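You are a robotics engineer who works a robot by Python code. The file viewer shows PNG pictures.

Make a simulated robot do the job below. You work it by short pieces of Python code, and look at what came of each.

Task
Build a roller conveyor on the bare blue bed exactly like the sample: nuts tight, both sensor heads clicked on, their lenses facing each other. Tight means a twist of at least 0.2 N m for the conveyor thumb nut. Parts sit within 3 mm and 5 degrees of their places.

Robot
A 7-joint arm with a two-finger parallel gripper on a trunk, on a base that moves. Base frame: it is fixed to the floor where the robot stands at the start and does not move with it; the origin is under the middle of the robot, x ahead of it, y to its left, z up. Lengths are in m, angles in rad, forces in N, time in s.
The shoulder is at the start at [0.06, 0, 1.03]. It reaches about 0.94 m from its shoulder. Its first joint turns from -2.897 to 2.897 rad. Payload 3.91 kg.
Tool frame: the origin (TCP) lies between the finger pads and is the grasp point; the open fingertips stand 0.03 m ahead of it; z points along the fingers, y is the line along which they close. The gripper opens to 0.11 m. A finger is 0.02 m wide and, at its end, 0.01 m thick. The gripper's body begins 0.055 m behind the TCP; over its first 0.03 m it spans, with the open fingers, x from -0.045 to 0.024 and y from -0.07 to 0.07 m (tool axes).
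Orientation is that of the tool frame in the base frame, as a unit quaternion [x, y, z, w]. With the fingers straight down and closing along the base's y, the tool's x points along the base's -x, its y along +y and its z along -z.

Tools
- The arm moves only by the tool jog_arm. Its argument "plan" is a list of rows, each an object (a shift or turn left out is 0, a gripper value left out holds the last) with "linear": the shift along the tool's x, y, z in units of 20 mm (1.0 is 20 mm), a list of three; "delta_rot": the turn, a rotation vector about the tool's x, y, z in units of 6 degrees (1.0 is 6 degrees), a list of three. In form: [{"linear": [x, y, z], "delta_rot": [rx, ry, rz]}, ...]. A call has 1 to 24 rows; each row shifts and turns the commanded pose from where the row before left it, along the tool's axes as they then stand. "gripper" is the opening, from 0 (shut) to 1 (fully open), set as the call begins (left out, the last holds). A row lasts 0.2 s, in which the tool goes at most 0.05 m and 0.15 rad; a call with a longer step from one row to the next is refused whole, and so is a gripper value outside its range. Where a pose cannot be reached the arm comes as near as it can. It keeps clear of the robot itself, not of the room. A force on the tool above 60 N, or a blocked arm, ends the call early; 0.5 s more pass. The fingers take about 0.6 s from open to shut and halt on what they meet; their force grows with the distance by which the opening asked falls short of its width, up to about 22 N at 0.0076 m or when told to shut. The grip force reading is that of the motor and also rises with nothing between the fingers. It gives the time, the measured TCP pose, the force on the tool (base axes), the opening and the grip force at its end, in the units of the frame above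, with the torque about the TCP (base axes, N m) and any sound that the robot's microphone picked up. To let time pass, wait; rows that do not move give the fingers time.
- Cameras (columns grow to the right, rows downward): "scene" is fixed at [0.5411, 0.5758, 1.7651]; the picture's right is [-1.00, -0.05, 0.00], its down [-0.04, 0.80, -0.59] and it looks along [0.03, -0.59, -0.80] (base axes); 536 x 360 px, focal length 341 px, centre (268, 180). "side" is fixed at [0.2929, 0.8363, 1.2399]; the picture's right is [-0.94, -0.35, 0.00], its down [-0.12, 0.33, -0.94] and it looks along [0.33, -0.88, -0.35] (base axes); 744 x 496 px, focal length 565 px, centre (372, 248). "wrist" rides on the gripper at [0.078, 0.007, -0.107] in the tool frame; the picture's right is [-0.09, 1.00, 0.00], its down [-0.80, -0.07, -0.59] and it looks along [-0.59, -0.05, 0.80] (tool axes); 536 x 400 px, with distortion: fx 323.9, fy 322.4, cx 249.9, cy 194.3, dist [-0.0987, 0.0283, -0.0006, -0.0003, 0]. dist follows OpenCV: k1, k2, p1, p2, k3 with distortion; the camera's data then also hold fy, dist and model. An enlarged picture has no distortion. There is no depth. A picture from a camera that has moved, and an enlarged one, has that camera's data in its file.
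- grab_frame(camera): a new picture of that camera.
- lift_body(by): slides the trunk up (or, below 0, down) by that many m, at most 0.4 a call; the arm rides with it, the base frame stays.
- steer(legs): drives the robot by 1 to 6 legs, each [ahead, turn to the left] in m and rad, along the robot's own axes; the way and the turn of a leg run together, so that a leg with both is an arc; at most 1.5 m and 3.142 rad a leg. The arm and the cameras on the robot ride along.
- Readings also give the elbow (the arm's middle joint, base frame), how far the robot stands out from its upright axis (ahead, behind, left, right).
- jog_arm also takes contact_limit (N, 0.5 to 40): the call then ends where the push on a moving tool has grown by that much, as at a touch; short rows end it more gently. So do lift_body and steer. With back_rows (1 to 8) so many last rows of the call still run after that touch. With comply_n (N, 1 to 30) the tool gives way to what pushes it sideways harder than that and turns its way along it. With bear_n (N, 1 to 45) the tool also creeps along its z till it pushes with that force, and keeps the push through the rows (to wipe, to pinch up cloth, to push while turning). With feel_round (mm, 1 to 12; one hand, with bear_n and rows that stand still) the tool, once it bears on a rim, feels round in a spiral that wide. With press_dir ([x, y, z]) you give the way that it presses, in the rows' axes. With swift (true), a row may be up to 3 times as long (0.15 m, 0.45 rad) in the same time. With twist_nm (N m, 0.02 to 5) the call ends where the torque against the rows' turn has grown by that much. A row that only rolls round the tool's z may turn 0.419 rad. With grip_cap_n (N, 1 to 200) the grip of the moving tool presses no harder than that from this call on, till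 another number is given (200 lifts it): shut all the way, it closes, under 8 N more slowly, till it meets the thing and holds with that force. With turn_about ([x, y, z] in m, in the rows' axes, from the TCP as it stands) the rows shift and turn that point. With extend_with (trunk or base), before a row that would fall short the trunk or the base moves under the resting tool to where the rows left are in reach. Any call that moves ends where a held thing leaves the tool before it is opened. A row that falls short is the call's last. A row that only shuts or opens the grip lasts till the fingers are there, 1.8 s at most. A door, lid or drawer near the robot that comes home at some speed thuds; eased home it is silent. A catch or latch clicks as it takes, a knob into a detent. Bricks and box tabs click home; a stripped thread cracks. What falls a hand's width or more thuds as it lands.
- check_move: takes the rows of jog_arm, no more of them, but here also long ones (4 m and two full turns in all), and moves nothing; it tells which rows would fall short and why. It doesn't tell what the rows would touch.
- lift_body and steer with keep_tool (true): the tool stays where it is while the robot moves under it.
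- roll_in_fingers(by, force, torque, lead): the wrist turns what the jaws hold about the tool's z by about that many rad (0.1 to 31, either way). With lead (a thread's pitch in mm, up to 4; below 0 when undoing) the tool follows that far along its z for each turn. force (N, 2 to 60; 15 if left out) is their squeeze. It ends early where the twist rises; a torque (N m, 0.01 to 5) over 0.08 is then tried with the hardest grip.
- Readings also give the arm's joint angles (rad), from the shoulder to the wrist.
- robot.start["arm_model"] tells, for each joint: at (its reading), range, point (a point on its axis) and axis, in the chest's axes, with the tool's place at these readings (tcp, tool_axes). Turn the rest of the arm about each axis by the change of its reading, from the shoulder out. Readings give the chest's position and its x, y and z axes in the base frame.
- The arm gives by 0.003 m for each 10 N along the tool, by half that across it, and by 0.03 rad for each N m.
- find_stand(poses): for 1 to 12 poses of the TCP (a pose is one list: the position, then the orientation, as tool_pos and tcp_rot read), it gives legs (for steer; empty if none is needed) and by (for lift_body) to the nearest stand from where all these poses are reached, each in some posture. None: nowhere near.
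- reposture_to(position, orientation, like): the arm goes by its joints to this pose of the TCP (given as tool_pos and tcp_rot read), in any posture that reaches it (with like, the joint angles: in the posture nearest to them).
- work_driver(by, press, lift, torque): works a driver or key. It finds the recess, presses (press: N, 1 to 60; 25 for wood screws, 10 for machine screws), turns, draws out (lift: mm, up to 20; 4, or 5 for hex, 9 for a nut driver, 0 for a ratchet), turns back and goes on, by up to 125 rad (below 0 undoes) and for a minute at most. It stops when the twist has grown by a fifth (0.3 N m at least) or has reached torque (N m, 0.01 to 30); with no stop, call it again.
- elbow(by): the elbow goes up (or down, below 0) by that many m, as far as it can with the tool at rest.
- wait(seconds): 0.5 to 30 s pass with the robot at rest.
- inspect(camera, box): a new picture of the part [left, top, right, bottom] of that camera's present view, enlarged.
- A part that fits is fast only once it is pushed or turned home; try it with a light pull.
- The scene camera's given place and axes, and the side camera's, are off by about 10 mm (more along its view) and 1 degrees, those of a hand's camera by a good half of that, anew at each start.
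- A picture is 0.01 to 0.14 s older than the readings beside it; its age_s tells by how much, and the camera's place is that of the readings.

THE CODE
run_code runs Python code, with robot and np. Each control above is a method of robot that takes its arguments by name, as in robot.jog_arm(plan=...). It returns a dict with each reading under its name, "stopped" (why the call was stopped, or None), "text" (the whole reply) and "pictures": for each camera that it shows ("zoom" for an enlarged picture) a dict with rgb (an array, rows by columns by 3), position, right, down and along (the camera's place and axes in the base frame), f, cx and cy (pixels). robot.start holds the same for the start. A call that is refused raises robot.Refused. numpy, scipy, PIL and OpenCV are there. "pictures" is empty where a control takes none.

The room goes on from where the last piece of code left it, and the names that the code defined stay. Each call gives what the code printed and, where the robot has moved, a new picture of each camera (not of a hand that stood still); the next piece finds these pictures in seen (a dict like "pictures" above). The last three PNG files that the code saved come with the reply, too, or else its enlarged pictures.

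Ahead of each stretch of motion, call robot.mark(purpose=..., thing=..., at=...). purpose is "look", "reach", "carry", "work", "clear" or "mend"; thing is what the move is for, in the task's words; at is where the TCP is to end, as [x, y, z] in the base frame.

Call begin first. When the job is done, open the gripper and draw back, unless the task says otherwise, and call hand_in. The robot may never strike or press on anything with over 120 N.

Request:
begin()

```text
The code runs in /workdir/runs/start0.
time_s: 0.0
tool_pos: [0.3227, -0.256, 1.1642]
tcp_rot: [0.0, 1.0, 0.0, 0.0]
ft_force: [-0.7, -0.2, -0.2]
torque: [0.0, -0.02, -0.03]
gripper_width: 0.11
gripper_force: 0.0
joint angles: [0.103, -0.066, -0.634, 1.854, -0.04, 1.34, -0.726]
elbow: [0.063, -0.0214, 1.4125]
trunk travel left (down, up): [-0.475, 0.135]
robot x, y, heading: [0.0025, 0.001, 0.002]
stands out: [0.378, 0.25, 0.258, 0.326]
chest position: [0.0, 0.0011, 1.0295]
chest axes: [[1.0, 0.0, 0.0], [0.0, 1.0, 0.0], [0.0, 0.0, 1.0]]
at 0 s; pictures: scene, wrist, side
```

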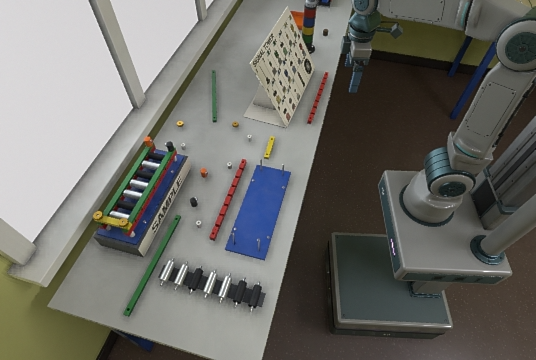

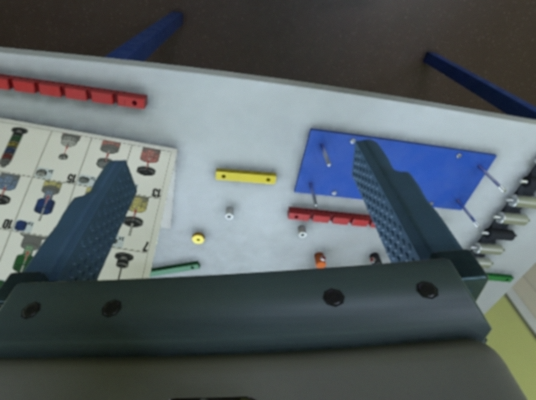

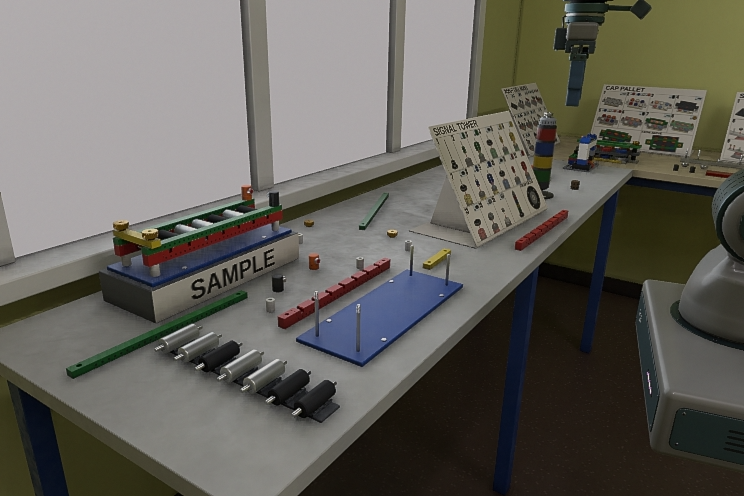

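```python
import json
from PIL import Image
print(robot.start.keys())
for k,v in robot.start.items():
    if k not in('pictures','text'): print(k,v)
for c,p in robot.start['pictures'].items():
    print(c,{k:v for k,v in p.items() if k!='rgb'})
r=robot.inspect(camera='side',box=[90,170,310,320])
print(r['text'])
r=robot.inspect(camera='scene',box=[80,125,200,265])
r=robot.inspect(camera='side',box=[130,290,360,440])
```

```text
dict_keys(['stopped', 'text', 'time_s', 'tool_pos', 'tcp_rot', 'ft_force', 'torque', 'gripper_width', 'gripper_force', 'joint angles', 'elbow', 'trunk travel left (down, up)', 'robot x, y, heading', 'stands out', 'chest position', 'chest axes', 'pictures', 'arm_model'])
stopped None
time_s 0.0
tool_pos [0.3227, -0.256, 1.1642]
tcp_rot [0.0, 1.0, 0.0, 0.0]
ft_force [-0.7, -0.2, -0.2]
torque [0.0, -0.02, -0.03]
gripper_width 0.11
gripper_force 0.0
joint angles [0.103, -0.066, -0.634, 1.854, -0.04, 1.34, -0.726]
elbow [0.063, -0.0214, 1.4125]
trunk travel left (down, up) [-0.475, 0.135]
robot x, y, heading [0.0025, 0.001, 0.002]
stands out [0.378, 0.25, 0.258, 0.326]
chest position [0.0, 0.0011, 1.0295]
chest axes [[1.0, 0.0, 0.0], [0.0, 1.0, 0.0], [0.0, 0.0, 1.0]]
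arm_model {'at': [0.10332, -0.06615, -0.63355, 1.85424, -0.04032, 1.34094, -0.72658], 'range': [[-2.86234, 2.86234], [-1.46608, 2.05949], [-2.56563, 2.56563], [0.03491, 2.56563], [-2.86234, 2.86234], [-2.00713, 2.00713], [-3.00197, 3.00197]], 'point': [[0.06, 0.0, -0.1599], [0.06, 0.0, 0.0001], [0.0525, 0.0008, 0.1138], [0.0629, -0.0228, 0.3812], [0.1498, -0.1021, 0.3925], [0.3231, -0.2561, 0.3382], [0.323, -0.2561, 0.2682]], 'axis': [[0.0, 0.0, -1.0], [0.1032, 0.9947, 0.0], [-0.0658, 0.0068, 0.9978], [0.6707, 0.7407, 0.0392], [0.7277, -0.6469, -0.2279], [0.6643, 0.7474, 0.0], [0.0, 0.0, -1.0]], 'slides': [False, False, False, False, False, False, False], 'tcp': [0.323, -0.2561, 0.1332], 'tool_axes': [[-1.0, 0.0, 0.0], [0.0, 1.0, 0.0], [0.0, 0.0, -1.0]]}
scene {'position': array([0.5411, 0.5758, 1.7651]), 'right': array([-0.9987, -0.0502,  0.    ]), 'down': array([-0.0403,  0.803 , -0.5946]), 'along': array([ 0.0298, -0.5938, -0.804 ]), 'f': 340.7, 'cx': 268.0, 'cy': 180.0, 'age_s': 0.065}
wrist {'position': array([ 0.2458, -0.2496,  1.2693]), 'right': array([ 8.580e-02,  9.963e-01, -5.000e-04]), 'down': array([ 0.8007, -0.0687,  0.5952]), 'along': array([ 0.593 , -0.0514, -0.8036]), 'f': 323.9, 'cx': 249.9, 'cy': 194.3, 'fy': 322.4, 'dist': array([-0.0987,  0.0283, -0.0006, -0.0003,  0.    ]), 'model': 'radial', 'age_s': 0.021}
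side {'position': array([0.2929, 0.8363, 1.2399]), 'right': array([-0.9366, -0.3504,  0.    ]), 'down': array([-0.1241,  0.3317, -0.9352]), 'along': array([ 0.3277, -0.8759, -0.3542]), 'f': 565.1, 'cx': 372.0, 'cy': 248.0, 'age_s': 0.119}
3.31 times; it has an f, cx and cy of its own
at 0 s; pictures: 002_zoom.png, 003_zoom.png, 004_zoom.png
```

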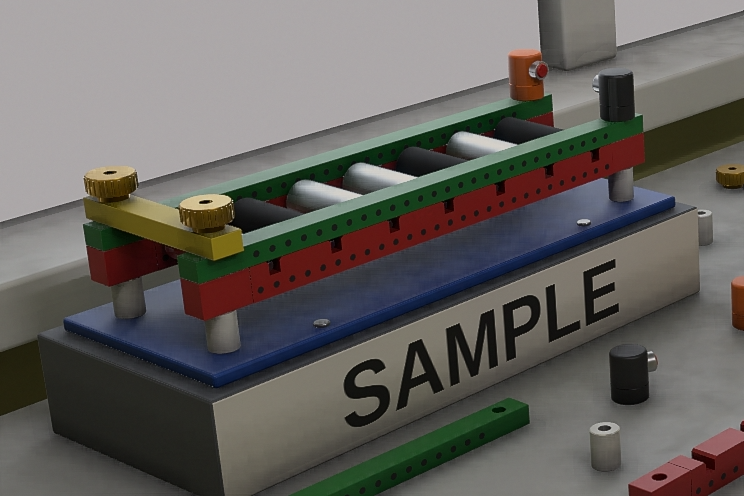

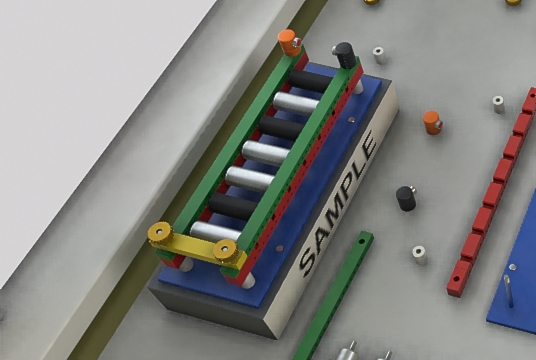

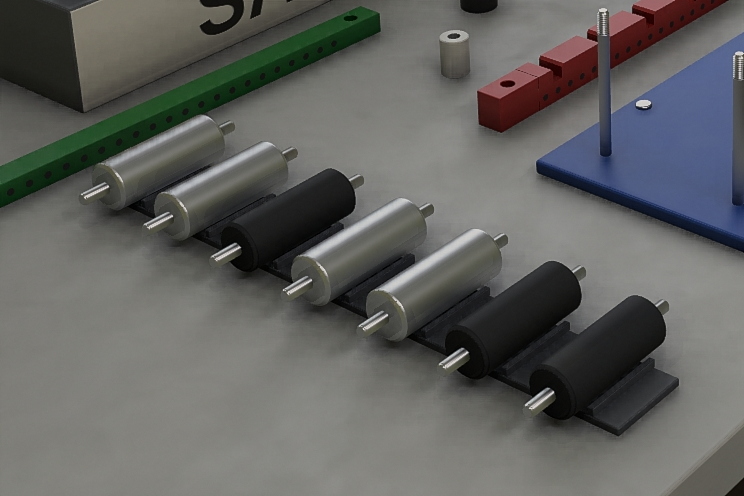

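```python
r=robot.inspect(camera='side',box=[270,230,480,370])
r=robot.inspect(camera='side',box=[250,180,440,320])
r=robot.inspect(camera='scene',box=[160,110,310,270])
```

```text
at 0 s; pictures: 005_zoom.png, 006_zoom.png, 007_zoom.png
```

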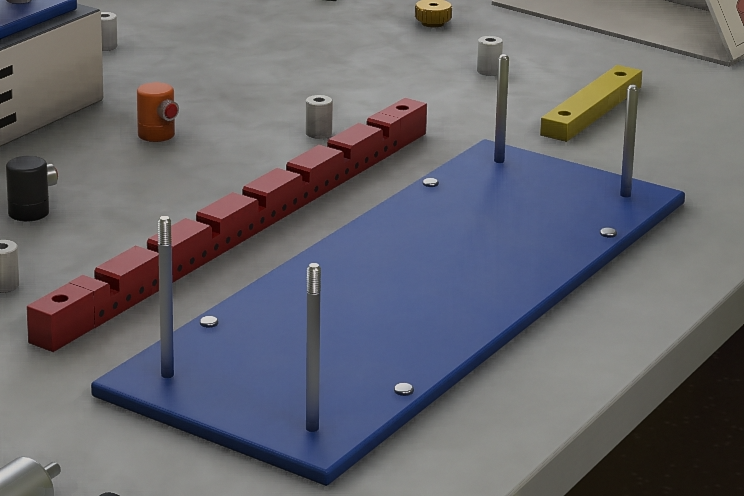

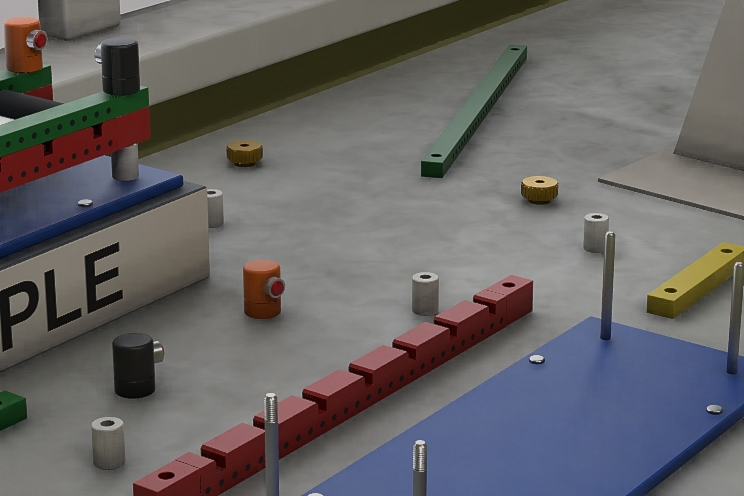

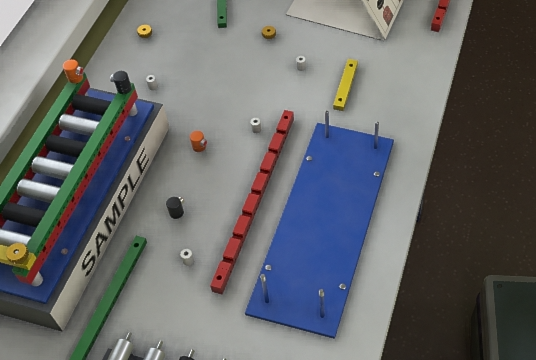

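```python
r=robot.inspect(camera='side',box=[100,205,200,290])
r=robot.inspect(camera='side',box=[210,175,310,245])
r=robot.inspect(camera='scene',box=[190,50,340,160])
```

```text
at 0 s; pictures: 008_zoom.png, 009_zoom.png, 010_zoom.png
```

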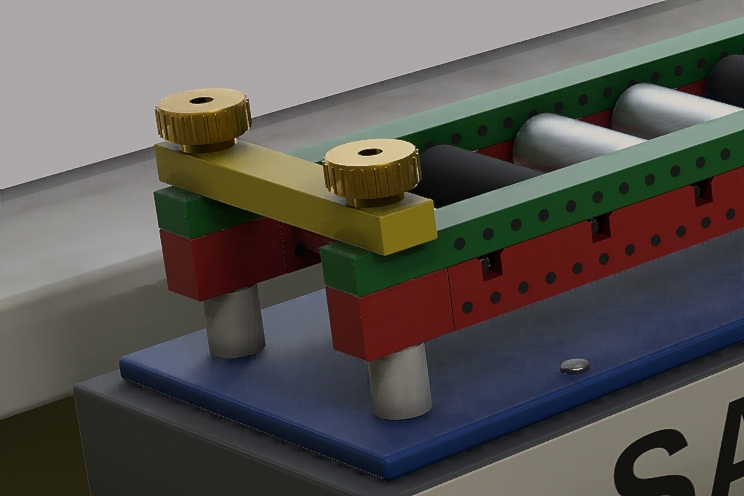

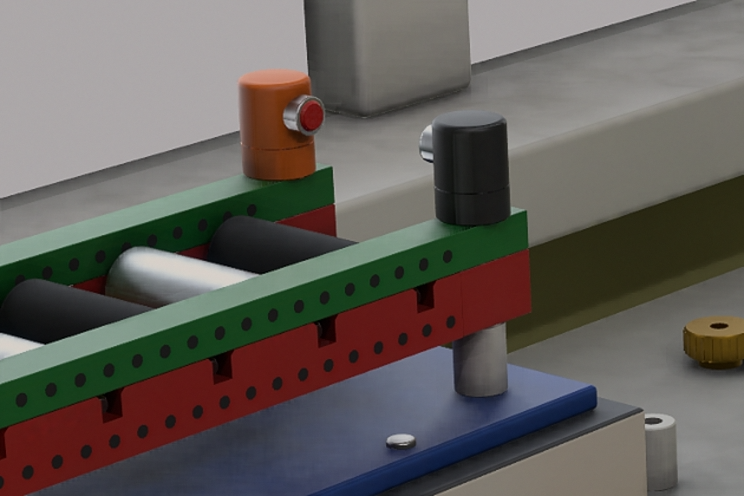

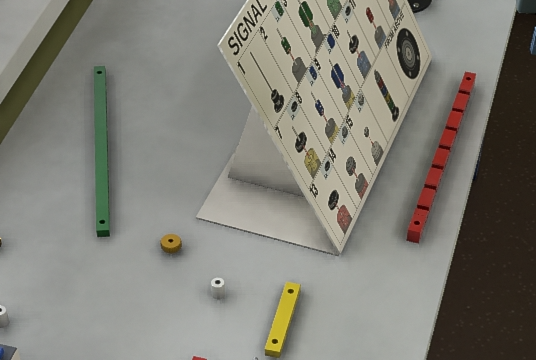

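```python
import numpy as np, cv2, os, pickle
from scipy.spatial.transform import Rotation as Rot
from scipy.optimize import least_squares
from PIL import Image, ImageDraw
np.set_printoptions(precision=4,suppress=True,linewidth=150)
PICS={}
def camR(p): 
    R=np.array([p['right'],p['down'],p['along']]).T
    u,s,vt=np.linalg.svd(R); return u@vt
def ray(p,u,v):
    if 'dist' in p and p['dist'] is not None and np.any(np.array(p['dist'])!=0):
        K=np.array([[p['f'],0,p['cx']],[0,p.get('fy',p['f']),p['cy']],[0,0,1]])
        x=cv2.undistortPoints(np.array([[[u,v]]],float),K,np.array(p['dist'],float))[0,0]
        d=np.array([x[0],x[1],1])
    else:
        d=np.array([(u-p['cx'])/p['f'],(v-p['cy'])/p.get('fy',p['f']),1])
    d=camR(p)@d
    return np.array(p['position']),d/np.linalg.norm(d)
def tri(rays):
    A=np.zeros((3,3));b=np.zeros(3)
    for o,d in rays:
        M=np.eye(3)-np.outer(d,d);A+=M;b+=M@o
    X=np.linalg.solve(A,b)
    return X,[np.linalg.norm((np.eye(3)-np.outer(d,d))@(X-o)) for o,d in rays]
def zoom(name,cam,box):
    r=robot.inspect(camera=cam,box=[int(b) for b in box]); p=r['pictures']['zoom']; p['cam']=cam; PICS[name]=p
    return p
z=zoom('sd_bed','side',[270,230,480,370]); print({k:v for k,v in z.items() if k!='rgb'})
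z=zoom('sc_bed','scene',[200,150,320,270]); print({k:v for k,v in z.items() if k!='rgb'}, z['rgb'].shape)
z=zoom('w0_bed','wrist',[280,115,520,250]); print({k:v for k,v in z.items() if k!='rgb'}, z['rgb'].shape)
print(os.listdir('.'))
```

```text
{'position': array([0.2929, 0.8363, 1.2399]), 'right': array([-0.9366, -0.3504,  0.    ]), 'down': array([-0.1241,  0.3317, -0.9352]), 'along': array([ 0.3277, -0.8759, -0.3542]), 'f': 2002.1, 'cx': 361.4, 'cy': 63.8, 'age_s': 0.119, 'cam': 'side'}
{'position': array([0.5411, 0.5758, 1.7651]), 'right': array([-0.9987, -0.0502,  0.    ]), 'down': array([-0.0403,  0.803 , -0.5946]), 'along': array([ 0.0298, -0.5938, -0.804 ]), 'f': 1022.1, 'cx': 292.0, 'cy': 90.0, 'age_s': 0.065, 'cam': 'scene'} (360, 536, 3)
{'position': array([ 0.2458, -0.2496,  1.2693]), 'right': array([ 0.0858,  0.9963, -0.0005]), 'down': array([ 0.8007, -0.0687,  0.5952]), 'along': array([ 0.593 , -0.0514, -0.8036]), 'f': 671.3, 'cx': -62.6, 'cy': 223.7, 'age_s': 0.021, 'cam': 'wrist'} (396, 536, 3)
['now.json', '.link', '.new', '.mark', '.shown', 'printed.txt', 'pics']
at 0 s; pictures: 011_zoom.png, 012_zoom.png, 013_zoom.png
```

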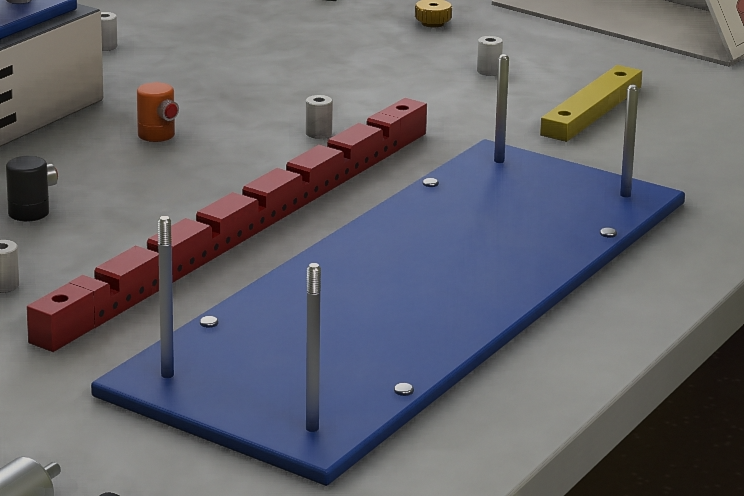

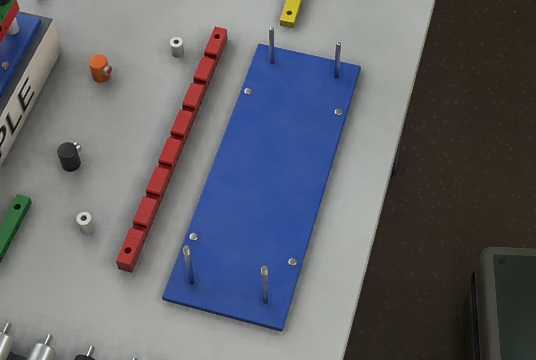

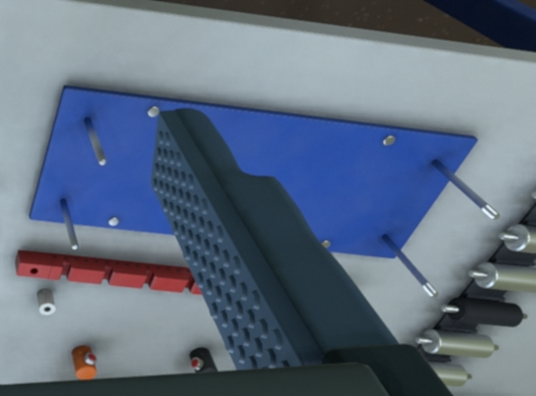

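```python
for c in ('scene','side','wrist'):
    p=dict(robot.start['pictures'][c]); p['cam']=c; PICS[c+'0']=p
obs={
'At':[('sd_bed',314,265),('sc_bed',264,268),('w0_bed',496,215)],
'Bt':[('sd_bed',165,217),('sc_bed',186,248),('w0_bed',433,294)],
'Ct':[('sd_bed',633,87),('sc_bed',338,43),('w0_bed',103,163)],
'Dt':[('sd_bed',504,56),('sc_bed',271,28),('w0_bed',75,247)],
'Ab':[('sd_bed',312,429),('sc_bed',266,302),('w0_bed',436,163)],
'Bb':[('sd_bed',167,375),('sc_bed',191,282),('w0_bed',387,237)],
'Cb':[('sd_bed',626,195),('sc_bed',336,77),('w0_bed',87,120)],
'Db':[('sd_bed',499,161),('sc_bed',272,63),('w0_bed',63,201)],
'rA':[('sd_bed',403,387),('sc_bed',292,261),('w0_bed',389,141)],
'rB':[('sd_bed',209,320),('sc_bed',193,236)],
'rC':[('sd_bed',608,231),('sc_bed',338,112),('w0_bed',153,112)],
'rD':[('sd_bed',430,181),('sc_bed',248,91),('w0_bed',113,222)],
'red1a':[('sd_bed',402,107),('sc_bed',219,36),('w0_bed',34,271)],
'red1b':[('sd_bed',61,298),('sc_bed',129,250)],
'sp1':[('sd_bed',319,99),('sc_bed',177,43),('w0_bed',47,309)],
}
for k,o in obs.items():
    X,e=tri([ray(PICS[n],u,v) for n,u,v in o]); print(k,X,np.array(e))
```

```text
At [0.58   0.1339 0.8649] [0.0038 0.0124 0.0094]
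Bt [0.6582 0.1159 0.8653] [0.0035 0.0117 0.0091]
Ct [ 0.515  -0.1581  0.8502] [0.0083 0.014  0.0078]
Dt [ 0.5928 -0.1758  0.8509] [0.0078 0.0142 0.0084]
Ab [0.5807 0.135  0.7878] [0.0046 0.0122 0.0087]
Bb [0.6587 0.1178 0.7891] [0.0043 0.0134 0.0101]
Cb [ 0.5149 -0.1582  0.7856] [0.0073 0.0141 0.0083]
Db [ 0.5931 -0.1754  0.7863] [0.0068 0.0136 0.0084]
rA [0.5556 0.0883 0.7887] [0.0049 0.0131 0.0093]
rB [0.6728 0.0446 0.7733] [0.0036 0.0036]
rC [ 0.5116 -0.1063  0.7873] [0.0068 0.0137 0.0083]
rD [ 0.6189 -0.1306  0.7883] [0.0062 0.0134 0.0086]
red1a [ 0.6604 -0.2023  0.7998] [0.006  0.013  0.0085]
red1b [0.738  0.0725 0.7873] [0.0029 0.0029]
sp1 [ 0.7091 -0.1895  0.8014] [0.0059 0.0126 0.0085]
at 0 s; pictures: none, as the robot has not moved
```

```python
def mosaic(name,cam,box,S=6):
    # stitch sharp tiles to one big undistorted picture (fixed cameras)
    base=PICS[cam+'0']; H,W=base['rgb'].shape[:2]
    tw,th=W//S,H//S
    x0,y0,x1,y1=box
    out=np.zeros(((y1-y0)*S,(x1-x0)*S,3),np.uint8)
    f=base['f']*S; cx=(base['cx']-x0)*S; cy=(base['cy']-y0)*S
    for ty in range(y0,y1,th-4):
        for tx in range(x0,x1,tw-4):
            ax=min(tx,W-tw); ay=min(ty,H-th)
            p=robot.inspect(camera=cam,box=[ax,ay,ax+tw,ay+th])['pictures']['zoom']
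            s=f/p['f']
            # pixel coords: continuous, centre of pixel i is i+0.5
            M=np.array([[s,0,cx-s*p['cx']+0.5*s-0.5],[0,s,cy-s*p['cy']+0.5*s-0.5]])
            w=cv2.warpAffine(p['rgb'],M,(out.shape[1],out.shape[0]),flags=cv2.INTER_CUBIC)
            m=cv2.warpAffine(np.ones(p['rgb'].shape[:2],np.uint8),M,(out.shape[1],out.shape[0]),flags=cv2.INTER_NEAREST)
            m=cv2.erode(m,np.ones((5,5),np.uint8))>0
            out[m]=w[m]
    q={k:base[k] for k in('position','right','down','along')}; q.update(rgb=out,f=f,cx=cx,cy=cy,cam=cam); PICS[name]=q
    return q
import time
t=time.time()
q=mosaic('SD0','side',[60,170,580,430]); print(time.time()-t,q['rgb'].shape)
q2=mosaic('SC0','scene',[85,60,340,325]); print(time.time()-t,q2['rgb'].shape)
Image.fromarray(q['rgb']).save('SD0.png'); Image.fromarray(q2['rgb']).save('SC0.png')
```

```text
17.599637985229492 (1560, 3120, 3)
25.83812427520752 (1590, 1530, 3)
at 0 s; pictures: SC0.png
```

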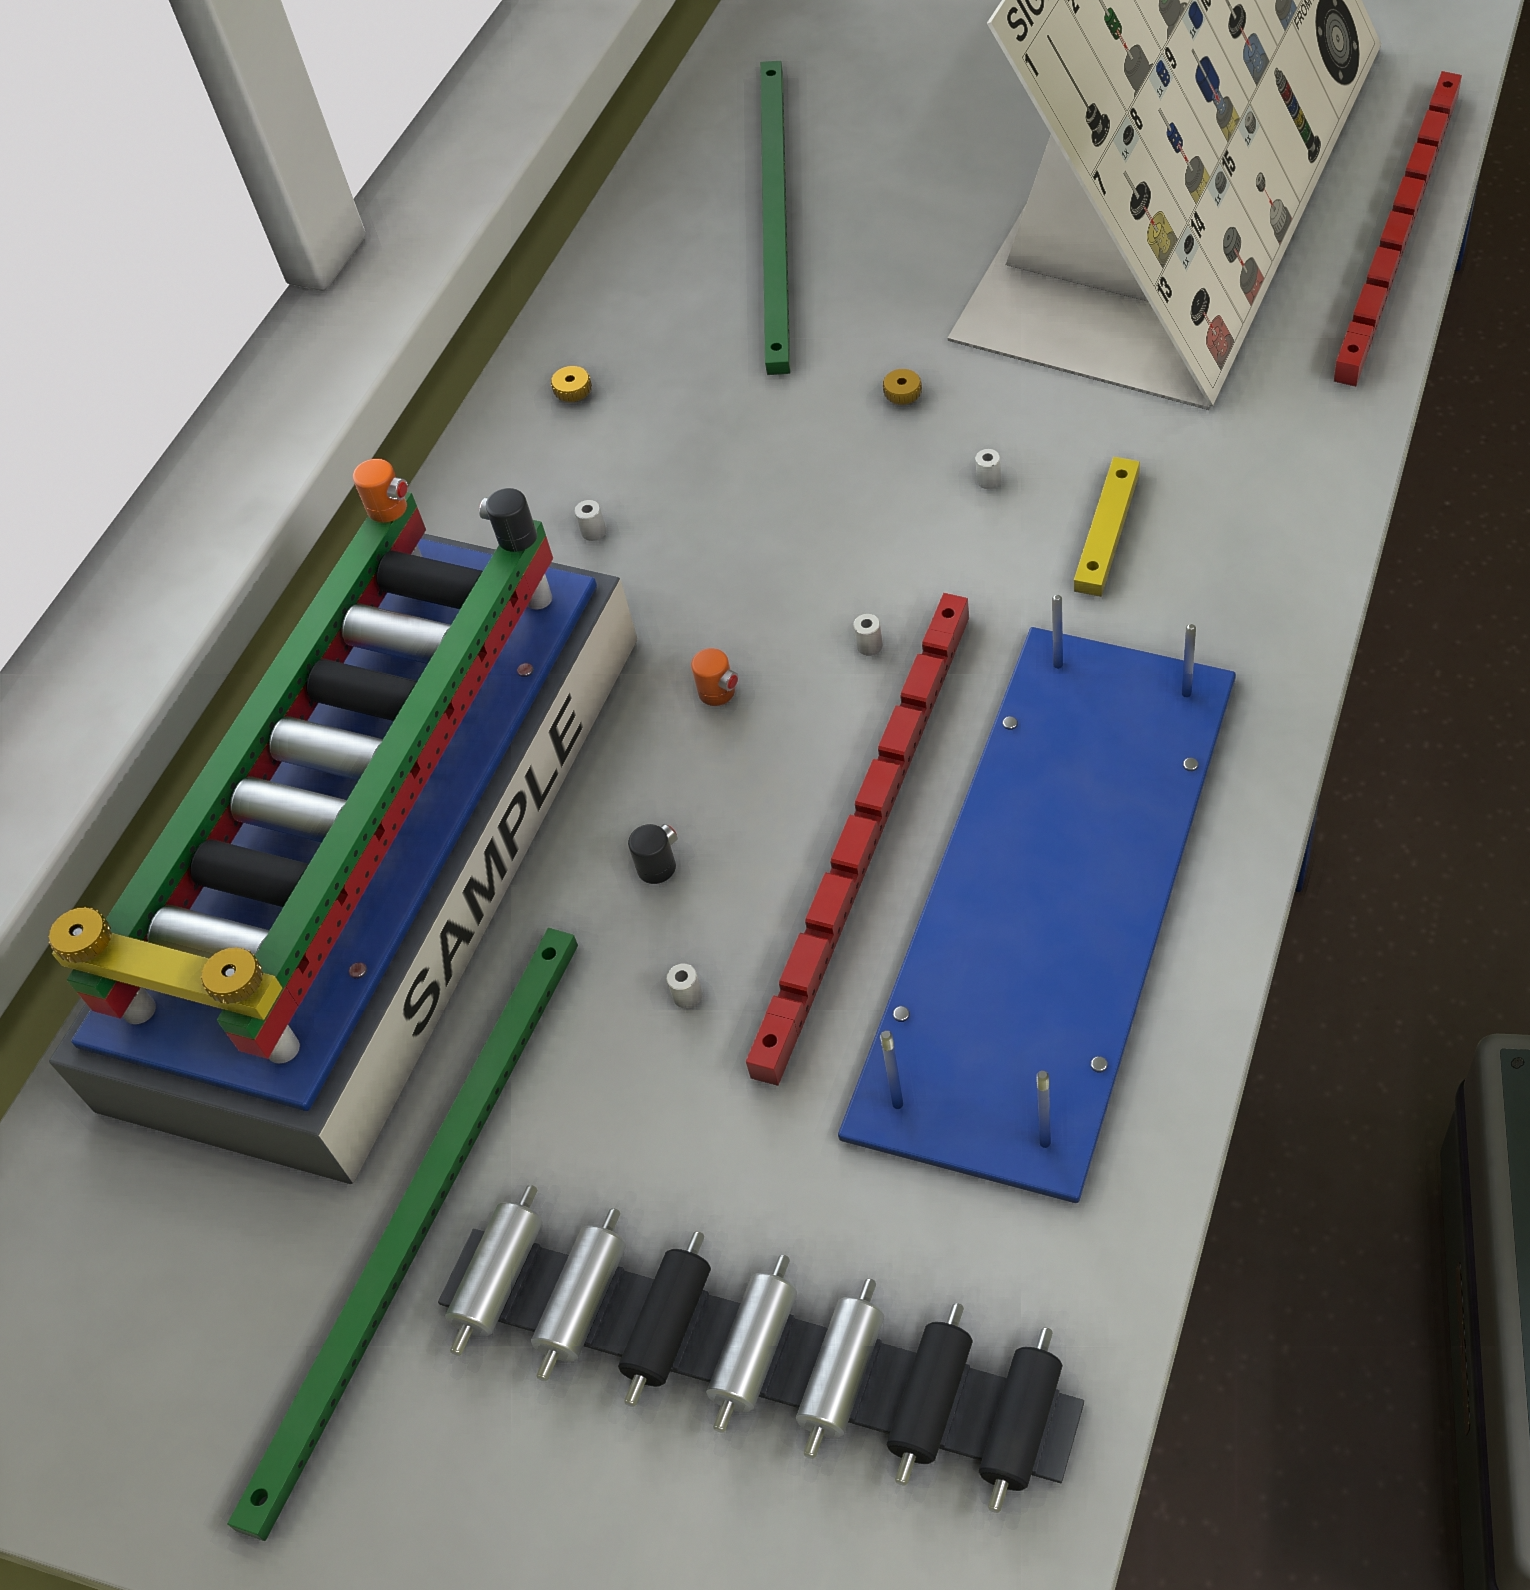

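```python
q=PICS['SD0']
Image.fromarray(q['rgb'][:,:1560]).save('a.png'); Image.fromarray(q['rgb'][:1300,1560:]).save('b.png')
```

```text
at 0 s; pictures: a.png, b.png
```

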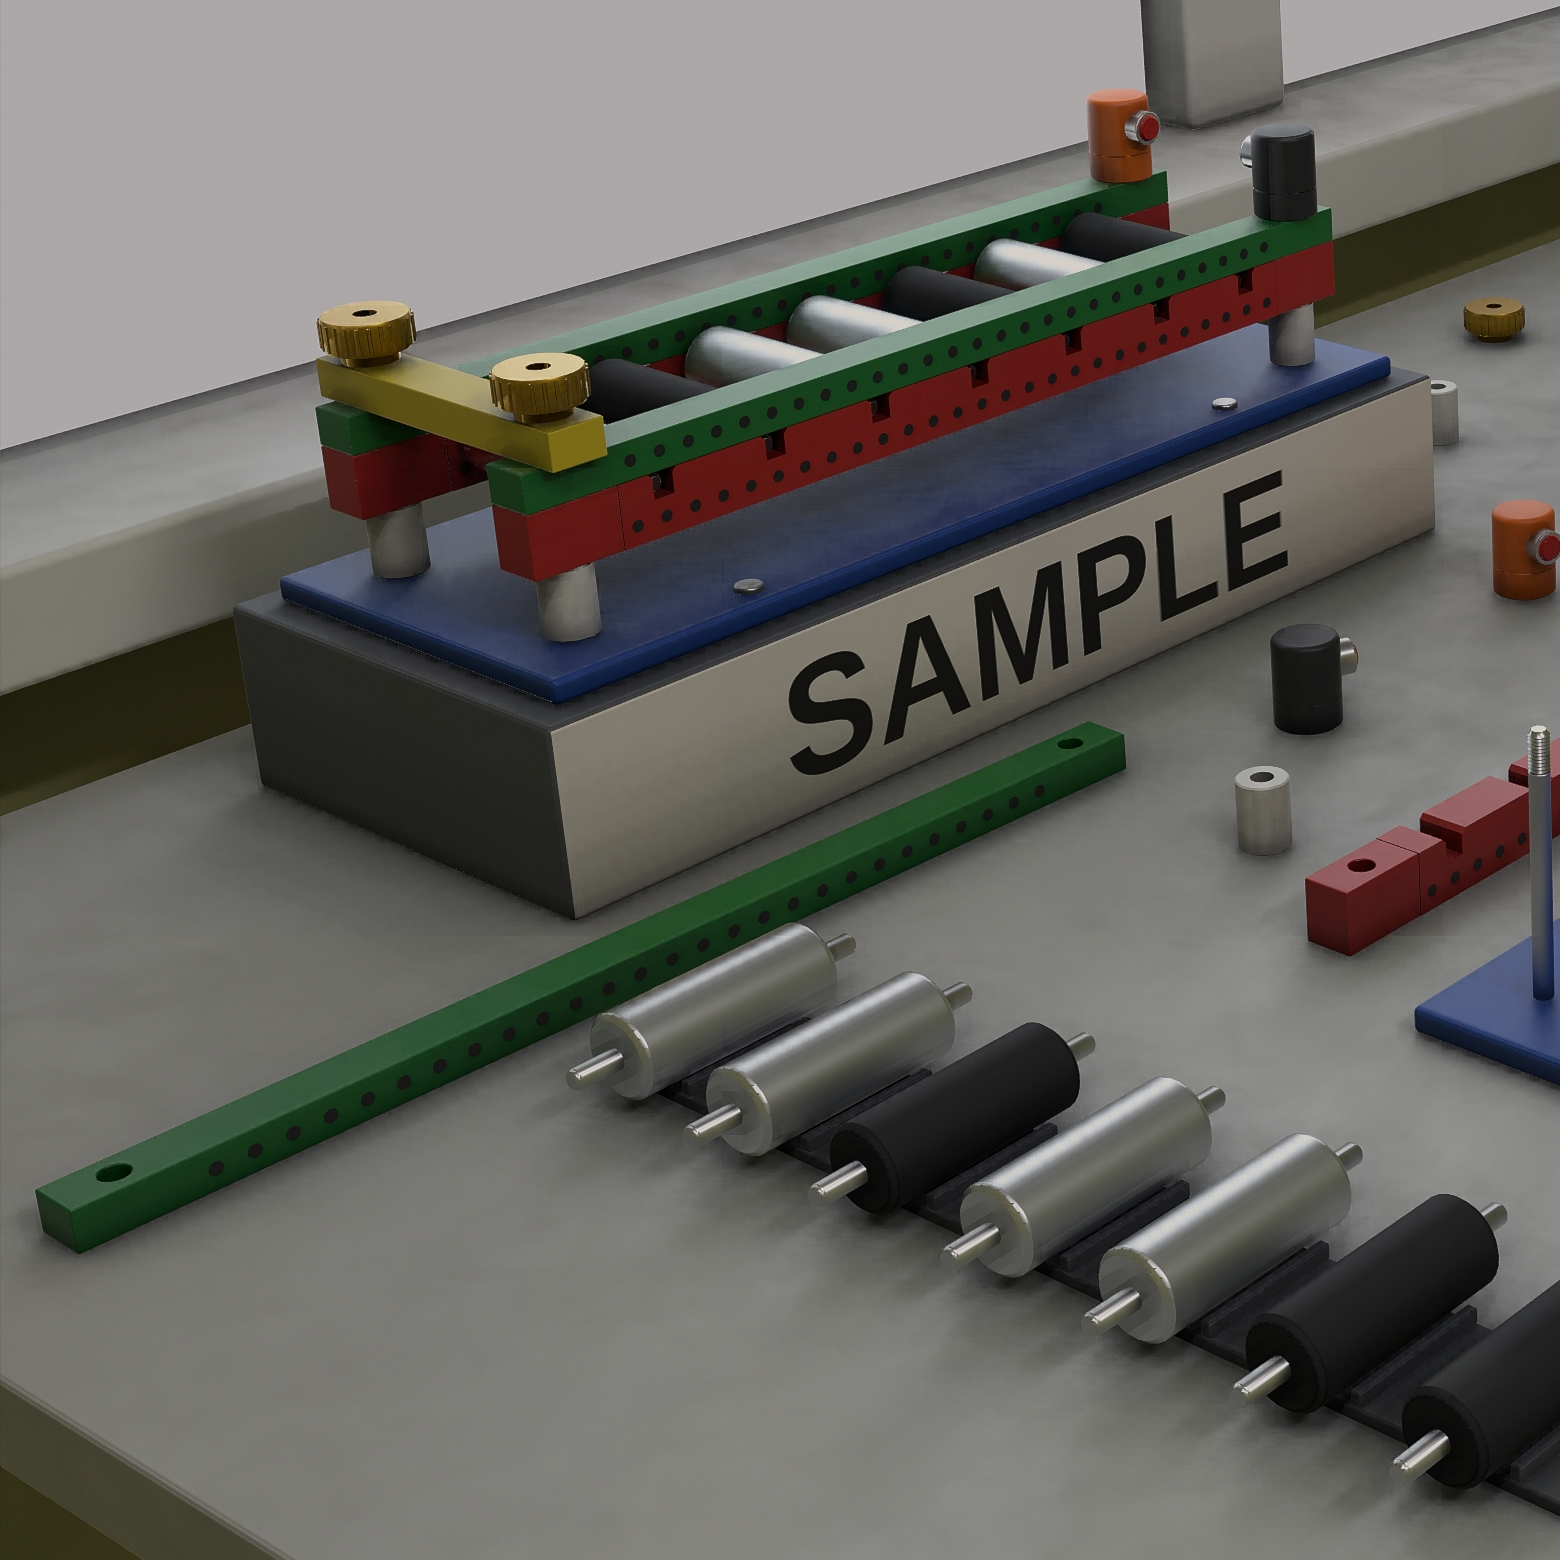

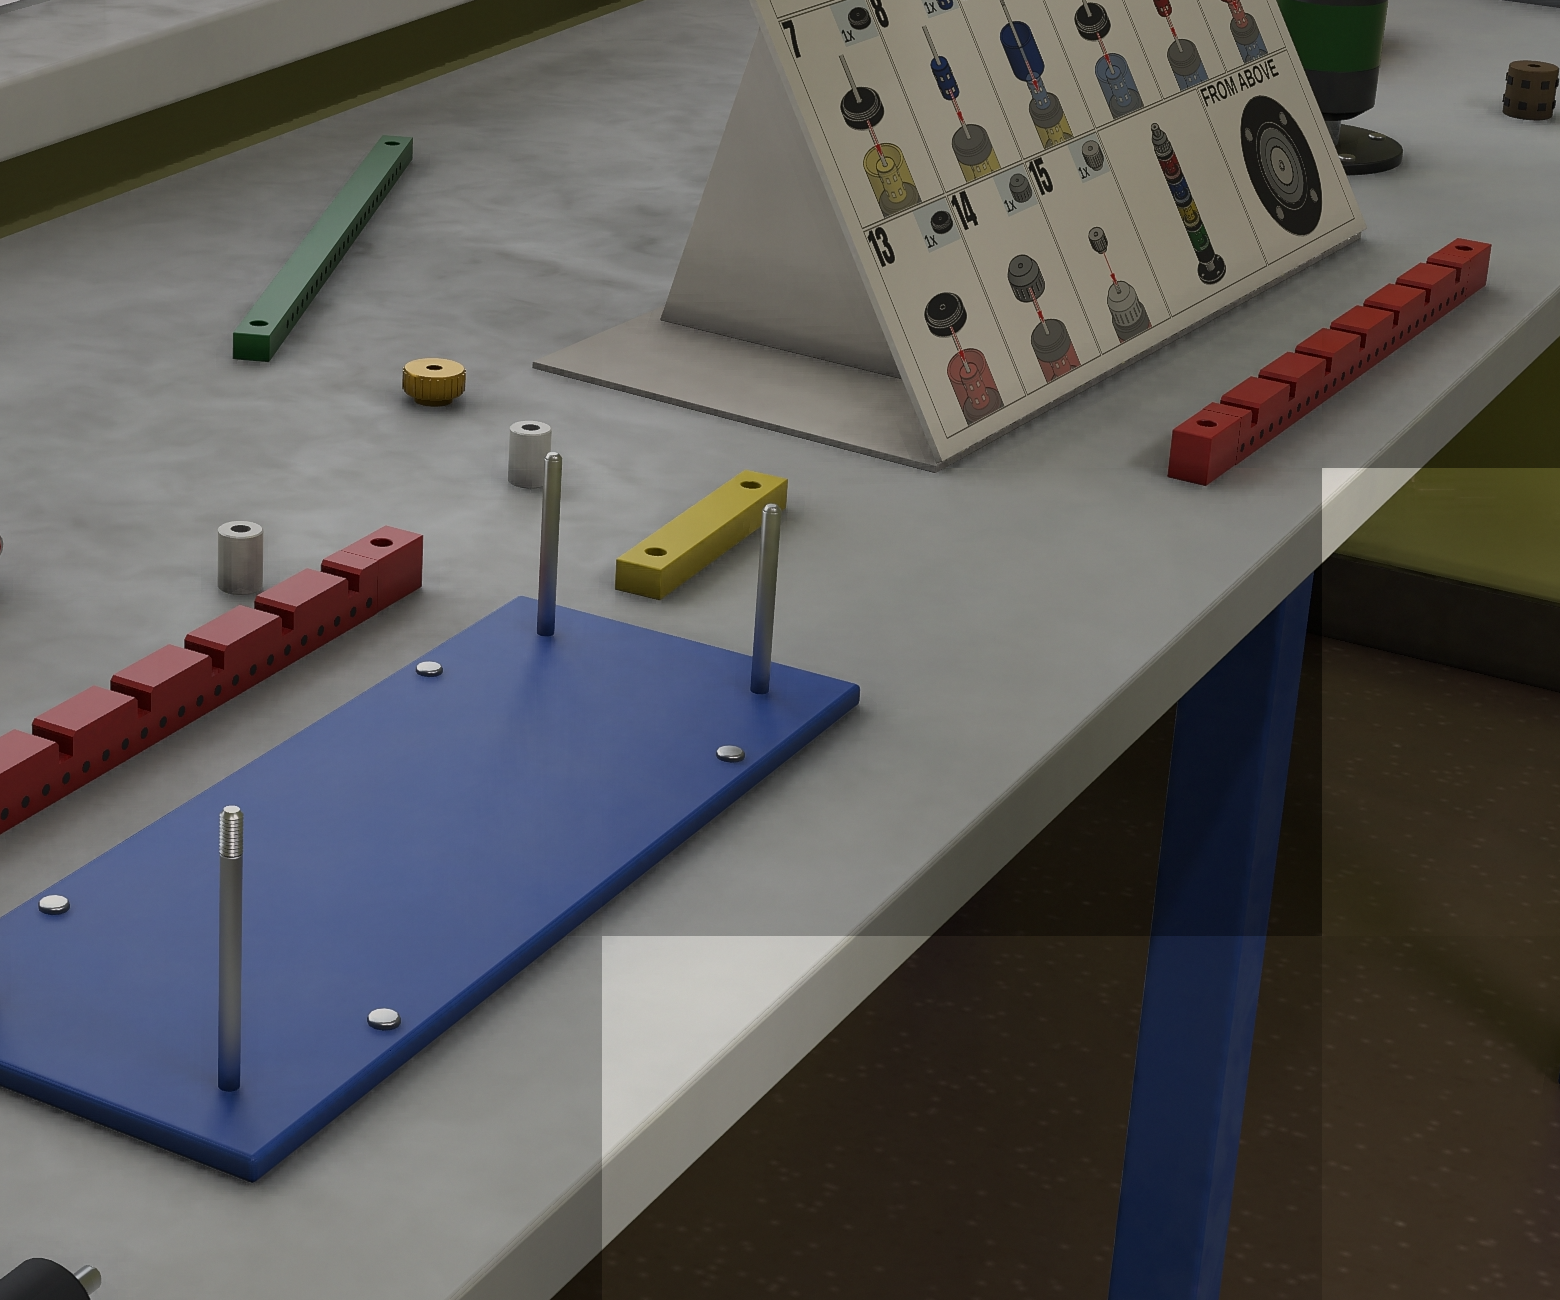

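```python
DIMS={'scene':(536,360),'side':(744,496),'wrist':(536,400)}
STATE={'r':robot.start}
def mos(name,cam,box,S=6):
    W,H=DIMS[cam]; tw,th=int(W/S),int(H/S)
    x0,y0,x1,y1=[int(round(b)) for b in box]
    x0=max(x0,0);y0=max(y0,0);x1=min(x1,W);y1=min(y1,H)
    nx=max(1,int(np.ceil((x1-x0-6)/(tw-6)))); ny=max(1,int(np.ceil((y1-y0-6)/(th-6))))
    xs=np.linspace(x0,max(x0,x1-tw),nx).round().astype(int); ys=np.linspace(y0,max(y0,y1-th),ny).round().astype(int)
    T=[]
    for ty in ys:
        for tx in xs:
            ax=int(min(tx,W-tw)); ay=int(min(ty,H-th))
            T.append(robot.inspect(camera=cam,box=[ax,ay,ax+tw,ay+th])['pictures']['zoom'])
    f=PICS[cam+'0']['f']*S
    ext=np.array([[(-p['cx'])/p['f'],(-p['cy'])/p['f'],(p['rgb'].shape[1]-p['cx'])/p['f'],(p['rgb'].shape[0]-p['cy'])/p['f']] for p in T])
    a0,b0=ext[:,0].min(),ext[:,1].min(); a1,b1=ext[:,2].max(),ext[:,3].max()
    cx=-a0*f; cy=-b0*f; out=np.zeros((int((b1-b0)*f),int((a1-a0)*f),3),np.uint8)
    for p in T:
        s=f/p['f']
        M=np.array([[s,0,cx-s*p['cx']+0.5*s-0.5],[0,s,cy-s*p['cy']+0.5*s-0.5]])
        w=cv2.warpAffine(p['rgb'],M,(out.shape[1],out.shape[0]),flags=cv2.INTER_CUBIC)
        m=cv2.warpAffine(np.ones(p['rgb'].shape[:2],np.uint8),M,(out.shape[1],out.shape[0]),flags=cv2.INTER_NEAREST)
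        m=cv2.erode(m,np.ones((3,3),np.uint8))>0
        out[m]=w[m]
    q={k:np.mean([p[k] for p in T],axis=0) for k in('position','right','down','along')}
    q.update(rgb=out,f=f,cx=cx,cy=cy,cam=cam,tool_pos=np.array(STATE['r']['tool_pos']),tcp_rot=np.array(STATE['r']['tcp_rot']),width=STATE['r']['gripper_width'])
    PICS[name]=q; return q
def show(name,fn=None):
    Image.fromarray(PICS[name]['rgb']).save(fn or name+'.png')
q=mos('W0','wrist',[0,60,536,290],S=3); print(q['rgb'].shape,q['position']); show('W0')
q=mos('SDh0','side',[530,30,640,112]); show('SDh0')
q=mos('SCh0','scene',[325,35,410,95]); show('SCh0')
```

```text
(758, 1728, 3) [ 0.2458 -0.2496  1.2693]
at 0 s; pictures: W0.png, SDh0.png, SCh0.png
```

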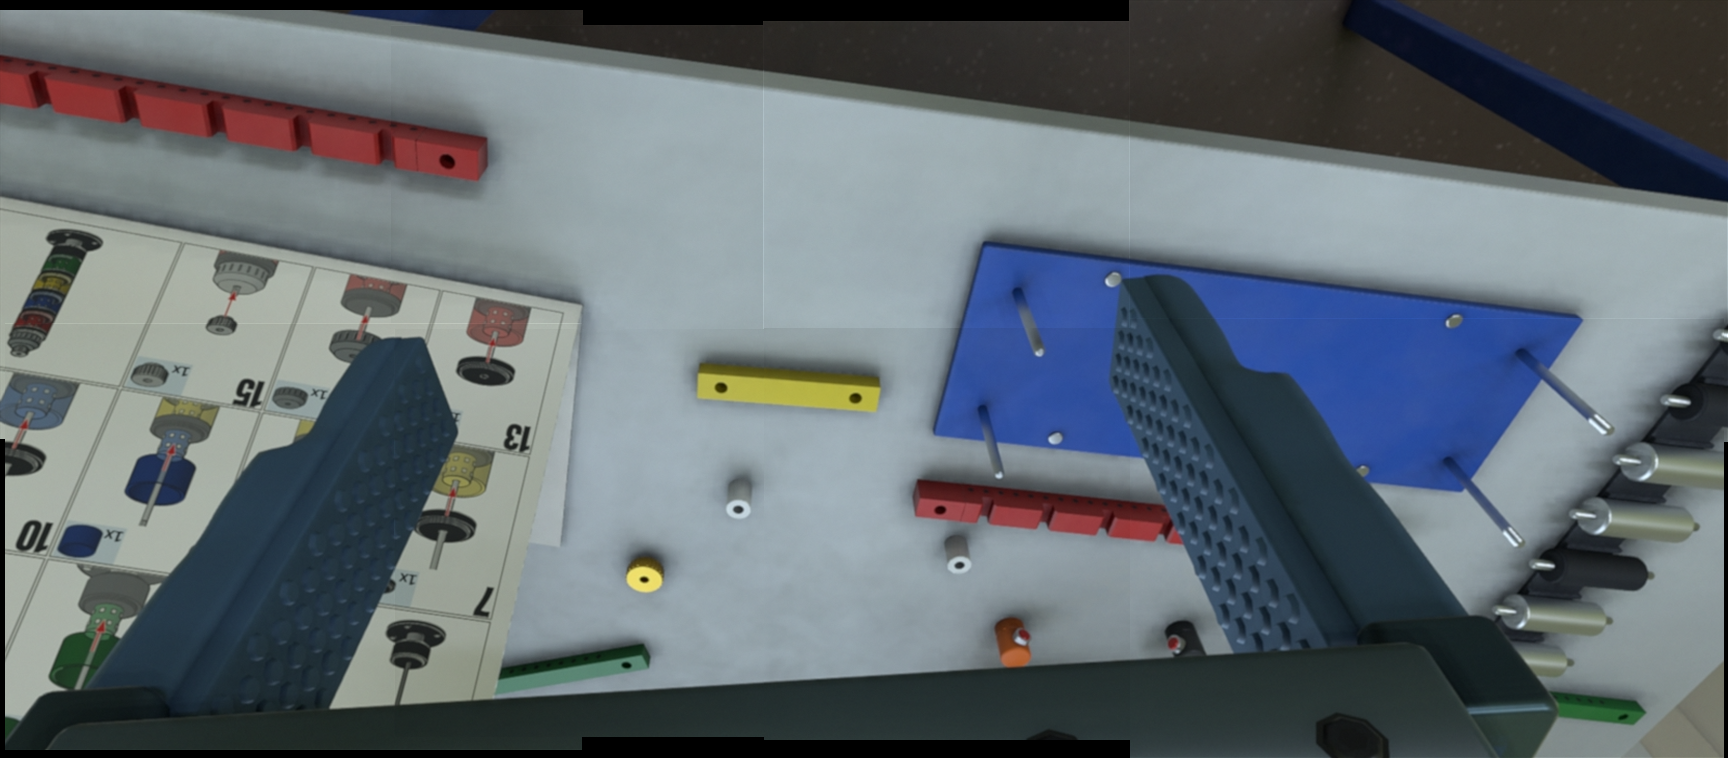

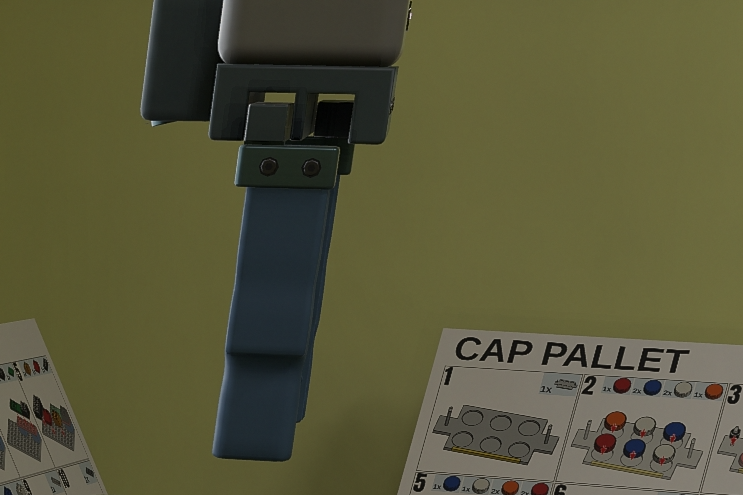

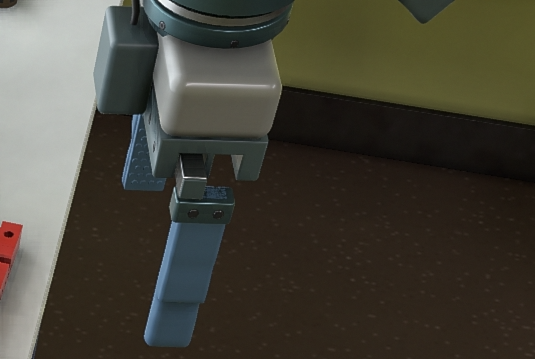

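```python
OBS=[]  # (pic, point, u, v, sigma px)
def dark(name,u,v,r=14,frac=0.5):
    im=PICS[name]['rgb']; x0,y0=max(int(u)-r,0),max(int(v)-r,0)
    c=im[y0:int(v)+r+1,x0:int(u)+r+1].astype(float).max(axis=2)
    c=cv2.resize(c,None,fx=4,fy=4,interpolation=cv2.INTER_CUBIC)
    iu,iv=int((u-x0)*4),int((v-y0)*4)
    lo=np.median(c[iv-5:iv+6,iu-5:iu+6]); hi=np.percentile(c,65)
    m=(c<lo+frac*(hi-lo)).astype(np.uint8)
    n,l=cv2.connectedComponents(m,connectivity=4); k=l[iv,iu]
    if k==0: return u,v,None
    mm=(l==k).astype(np.uint8)
    if mm[0].any() or mm[-1].any() or mm[:,0].any() or mm[:,-1].any(): return u,v,None
    cs,_=cv2.findContours(mm,cv2.RETR_EXTERNAL,cv2.CHAIN_APPROX_NONE)
    (a,b),(w,h),t=cv2.fitEllipse(cv2.convexHull(cs[0]))
    return x0+(a+0.5)/4,y0+(b+0.5)/4,(round(w/4,1),round(h/4,1))
def add(name,d,holes=True,r=14,sig=0.6,frac=0.5):
    global OBS
    for k,(u,v) in d.items():
        s=sig
        if holes:
            a,b,e=dark(name,u,v,r,frac)
            print(name,k,round(a,1),round(b,1),e,round(a-u,1),round(b-v,1))
            if e is None or np.hypot(a-u,b-v)>max(3,r/5): s=max(1.2,sig*2)
            else: u,v=a,b
        OBS=[o for o in OBS if not(o[0]==name and o[1]==k)]
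        OBS.append((name,k,u,v,s))
add('SC0',dict(g2a=(770,73),g2b=(776,347),n1=(570,379),n2=(902,381),r2a=(1447,85),r2b=(1353,349),s1=(867,622),s2=(987,457),s3=(587,509),s4=(681,976),ya=(1121,474),yb=(1092,566),r1a=(948,613),r1b=(770,1041),g1a=(548,953),g1b=(259,1497)),r=12)
add('SC0',dict(SnB=(77,930),SnA=(229,971),rD=(1010,722),rC=(1191,763.5),rB=(901,1013),rA=(1099,1063.5),Dt=(1057,598),Ct=(1191,628),Bt=(886,1036),At=(1043,1076)),holes=False,sig=1.2)
o=1560
add('SD0',dict(g2a=(o+392,143),g2b=(o+259,323),n1=(1494,306),n2=(o+434,367),r2a=(o+1464,248),r2b=(o+1207,423),s1=(o+240,528),s2=(o+531,427),s3=(1438,386),s4=(1262,776),ya=(o+751,485),yb=(o+655,551),r1a=(o+381,542),r1b=(1361,865),g1a=(1070,743),SnB=(364,313),SnA=(538,366)),r=17)
add('SD0',dict(g1b=(114,1172)),r=24)
add('SD0',dict(rD=(o+429,667),rC=(o+730,752),rB=(o+54,903),rA=(o+384,1017),Dt=(o+554,455),Ct=(o+771,507),Bt=(1538,729),At=(o+232,809)),holes=False,sig=1.2)
add('W0',dict(r2b=(447,161),ya=(721,387),yb=(855,398),s2=(738,509),n2=(644,579),g2b=(627,665),r1a=(940,510),s1=(959,565),g1b=(1623,716)),r=12)
add('W0',dict(rC=(1113,280),rD=(1056,438.5),rA=(1455,321.5),Ct=(1039,353),Dt=(999,474),At=(1609,429),Bt=(1520,542)),holes=False,sig=1.2)
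```

```text
SC0 g2a 771.0 73.0 (5.9, 9.9) 1.0 0.0
SC0 g2b 776.3 346.8 (7.6, 11.0) 0.3 -0.2
SC0 n1 569.9 378.7 (6.4, 9.6) -0.1 -0.3
SC0 n2 901.8 381.3 (6.7, 9.3) -0.2 0.3
SC0 r2a 1447.8 84.4 (6.1, 9.9) 0.8 -0.6
SC0 r2b 1353.1 348.6 (7.6, 11.0) 0.1 -0.4
SC0 s1 866.6 623.5 (8.8, 11.2) -0.4 1.5
SC0 s2 987.8 457.4 (7.8, 10.4) 0.8 0.4
SC0 s3 587.2 508.9 (7.9, 11.0) 0.2 -0.1
SC0 s4 681.4 976.2 (11.2, 13.2) 0.4 0.2
SC0 ya 1121.7 473.9 (8.6, 11.7) 0.7 -0.1
SC0 yb 1092.7 565.8 (9.1, 11.9) 0.7 -0.2
SC0 r1a 948.1 613.2 (9.6, 12.1) 0.1 0.2
SC0 r1b 769.9 1040.8 (12.8, 14.7) -0.1 -0.2
SC0 g1a 549.0 953.7 (11.7, 14.8) 1.0 0.7
SC0 g1b 259.2 1497.3 (14.9, 19.1) 0.2 0.3
SD0 g2a 1952.2 143.5 (3.6, 15.1) 0.2 0.5
SD0 g2b 1818.8 323.4 (5.5, 18.7) -0.2 0.4
SD0 n1 1494.0 306.1 (4.2, 15.5) -0.0 0.1
SD0 n2 1994.3 367.7 (4.7, 15.9) 0.3 0.7
SD0 r2a 3023.9 248.3 (4.6, 17.3) -0.1 0.3
SD0 r2b 2766.8 423.6 (6.5, 19.8) -0.2 0.6
SD0 s1 1800.7 528.8 (7.0, 19.6) 0.7 0.8
SD0 s2 2090.9 427.5 (5.8, 17.8) -0.1 0.5
SD0 s3 1437.3 386.5 (5.2, 16.9) -0.7 0.5
SD0 s4 1262.0 777.1 (10.2, 24.4) 0.0 1.1
SD0 ya 2310.8 485.0 (7.5, 20.3) -0.2 0.0
SD0 yb 2215.8 552.0 (8.2, 21.7) 0.8 1.0
SD0 r1a 1941.6 542.6 (8.4, 22.4) 0.6 0.6
SD0 r1b 1361.7 865.6 (13.1, 28.5) 0.7 0.6
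SD0 g1a 1070.4 743.8 (10.4, 26.1) 0.4 0.8
SD0 SnB 364.6 313.2 (6.3, 24.3) 0.6 0.2
SD0 SnA 538.2 366.5 (6.8, 25.4) 0.2 0.5
SD0 g1b 114.2 1172.8 (16.6, 38.0) 0.2 0.8
W0 r2b 447.4 161.4 (12.9, 16.2) 0.4 0.4
W0 ya 721.2 387.7 (10.2, 12.2) 0.2 0.7
W0 yb 855.5 398.2 (10.2, 12.1) 0.5 0.2
W0 s2 738.4 509.7 (7.3, 9.8) 0.4 0.7
W0 n2 644.3 579.7 (5.6, 8.4) 0.3 0.7
W0 g2b 626.6 665.4 (5.9, 9.4) -0.4 0.4
W0 r1a 940.4 510.1 (8.3, 11.2) 0.4 0.1
W0 s1 959.6 565.4 (6.3, 9.1) 0.6 0.4
W0 g1b 1623.3 717.2 (4.8, 10.2) 0.3 1.2
at 0 s; pictures: none, as the robot has not moved
```

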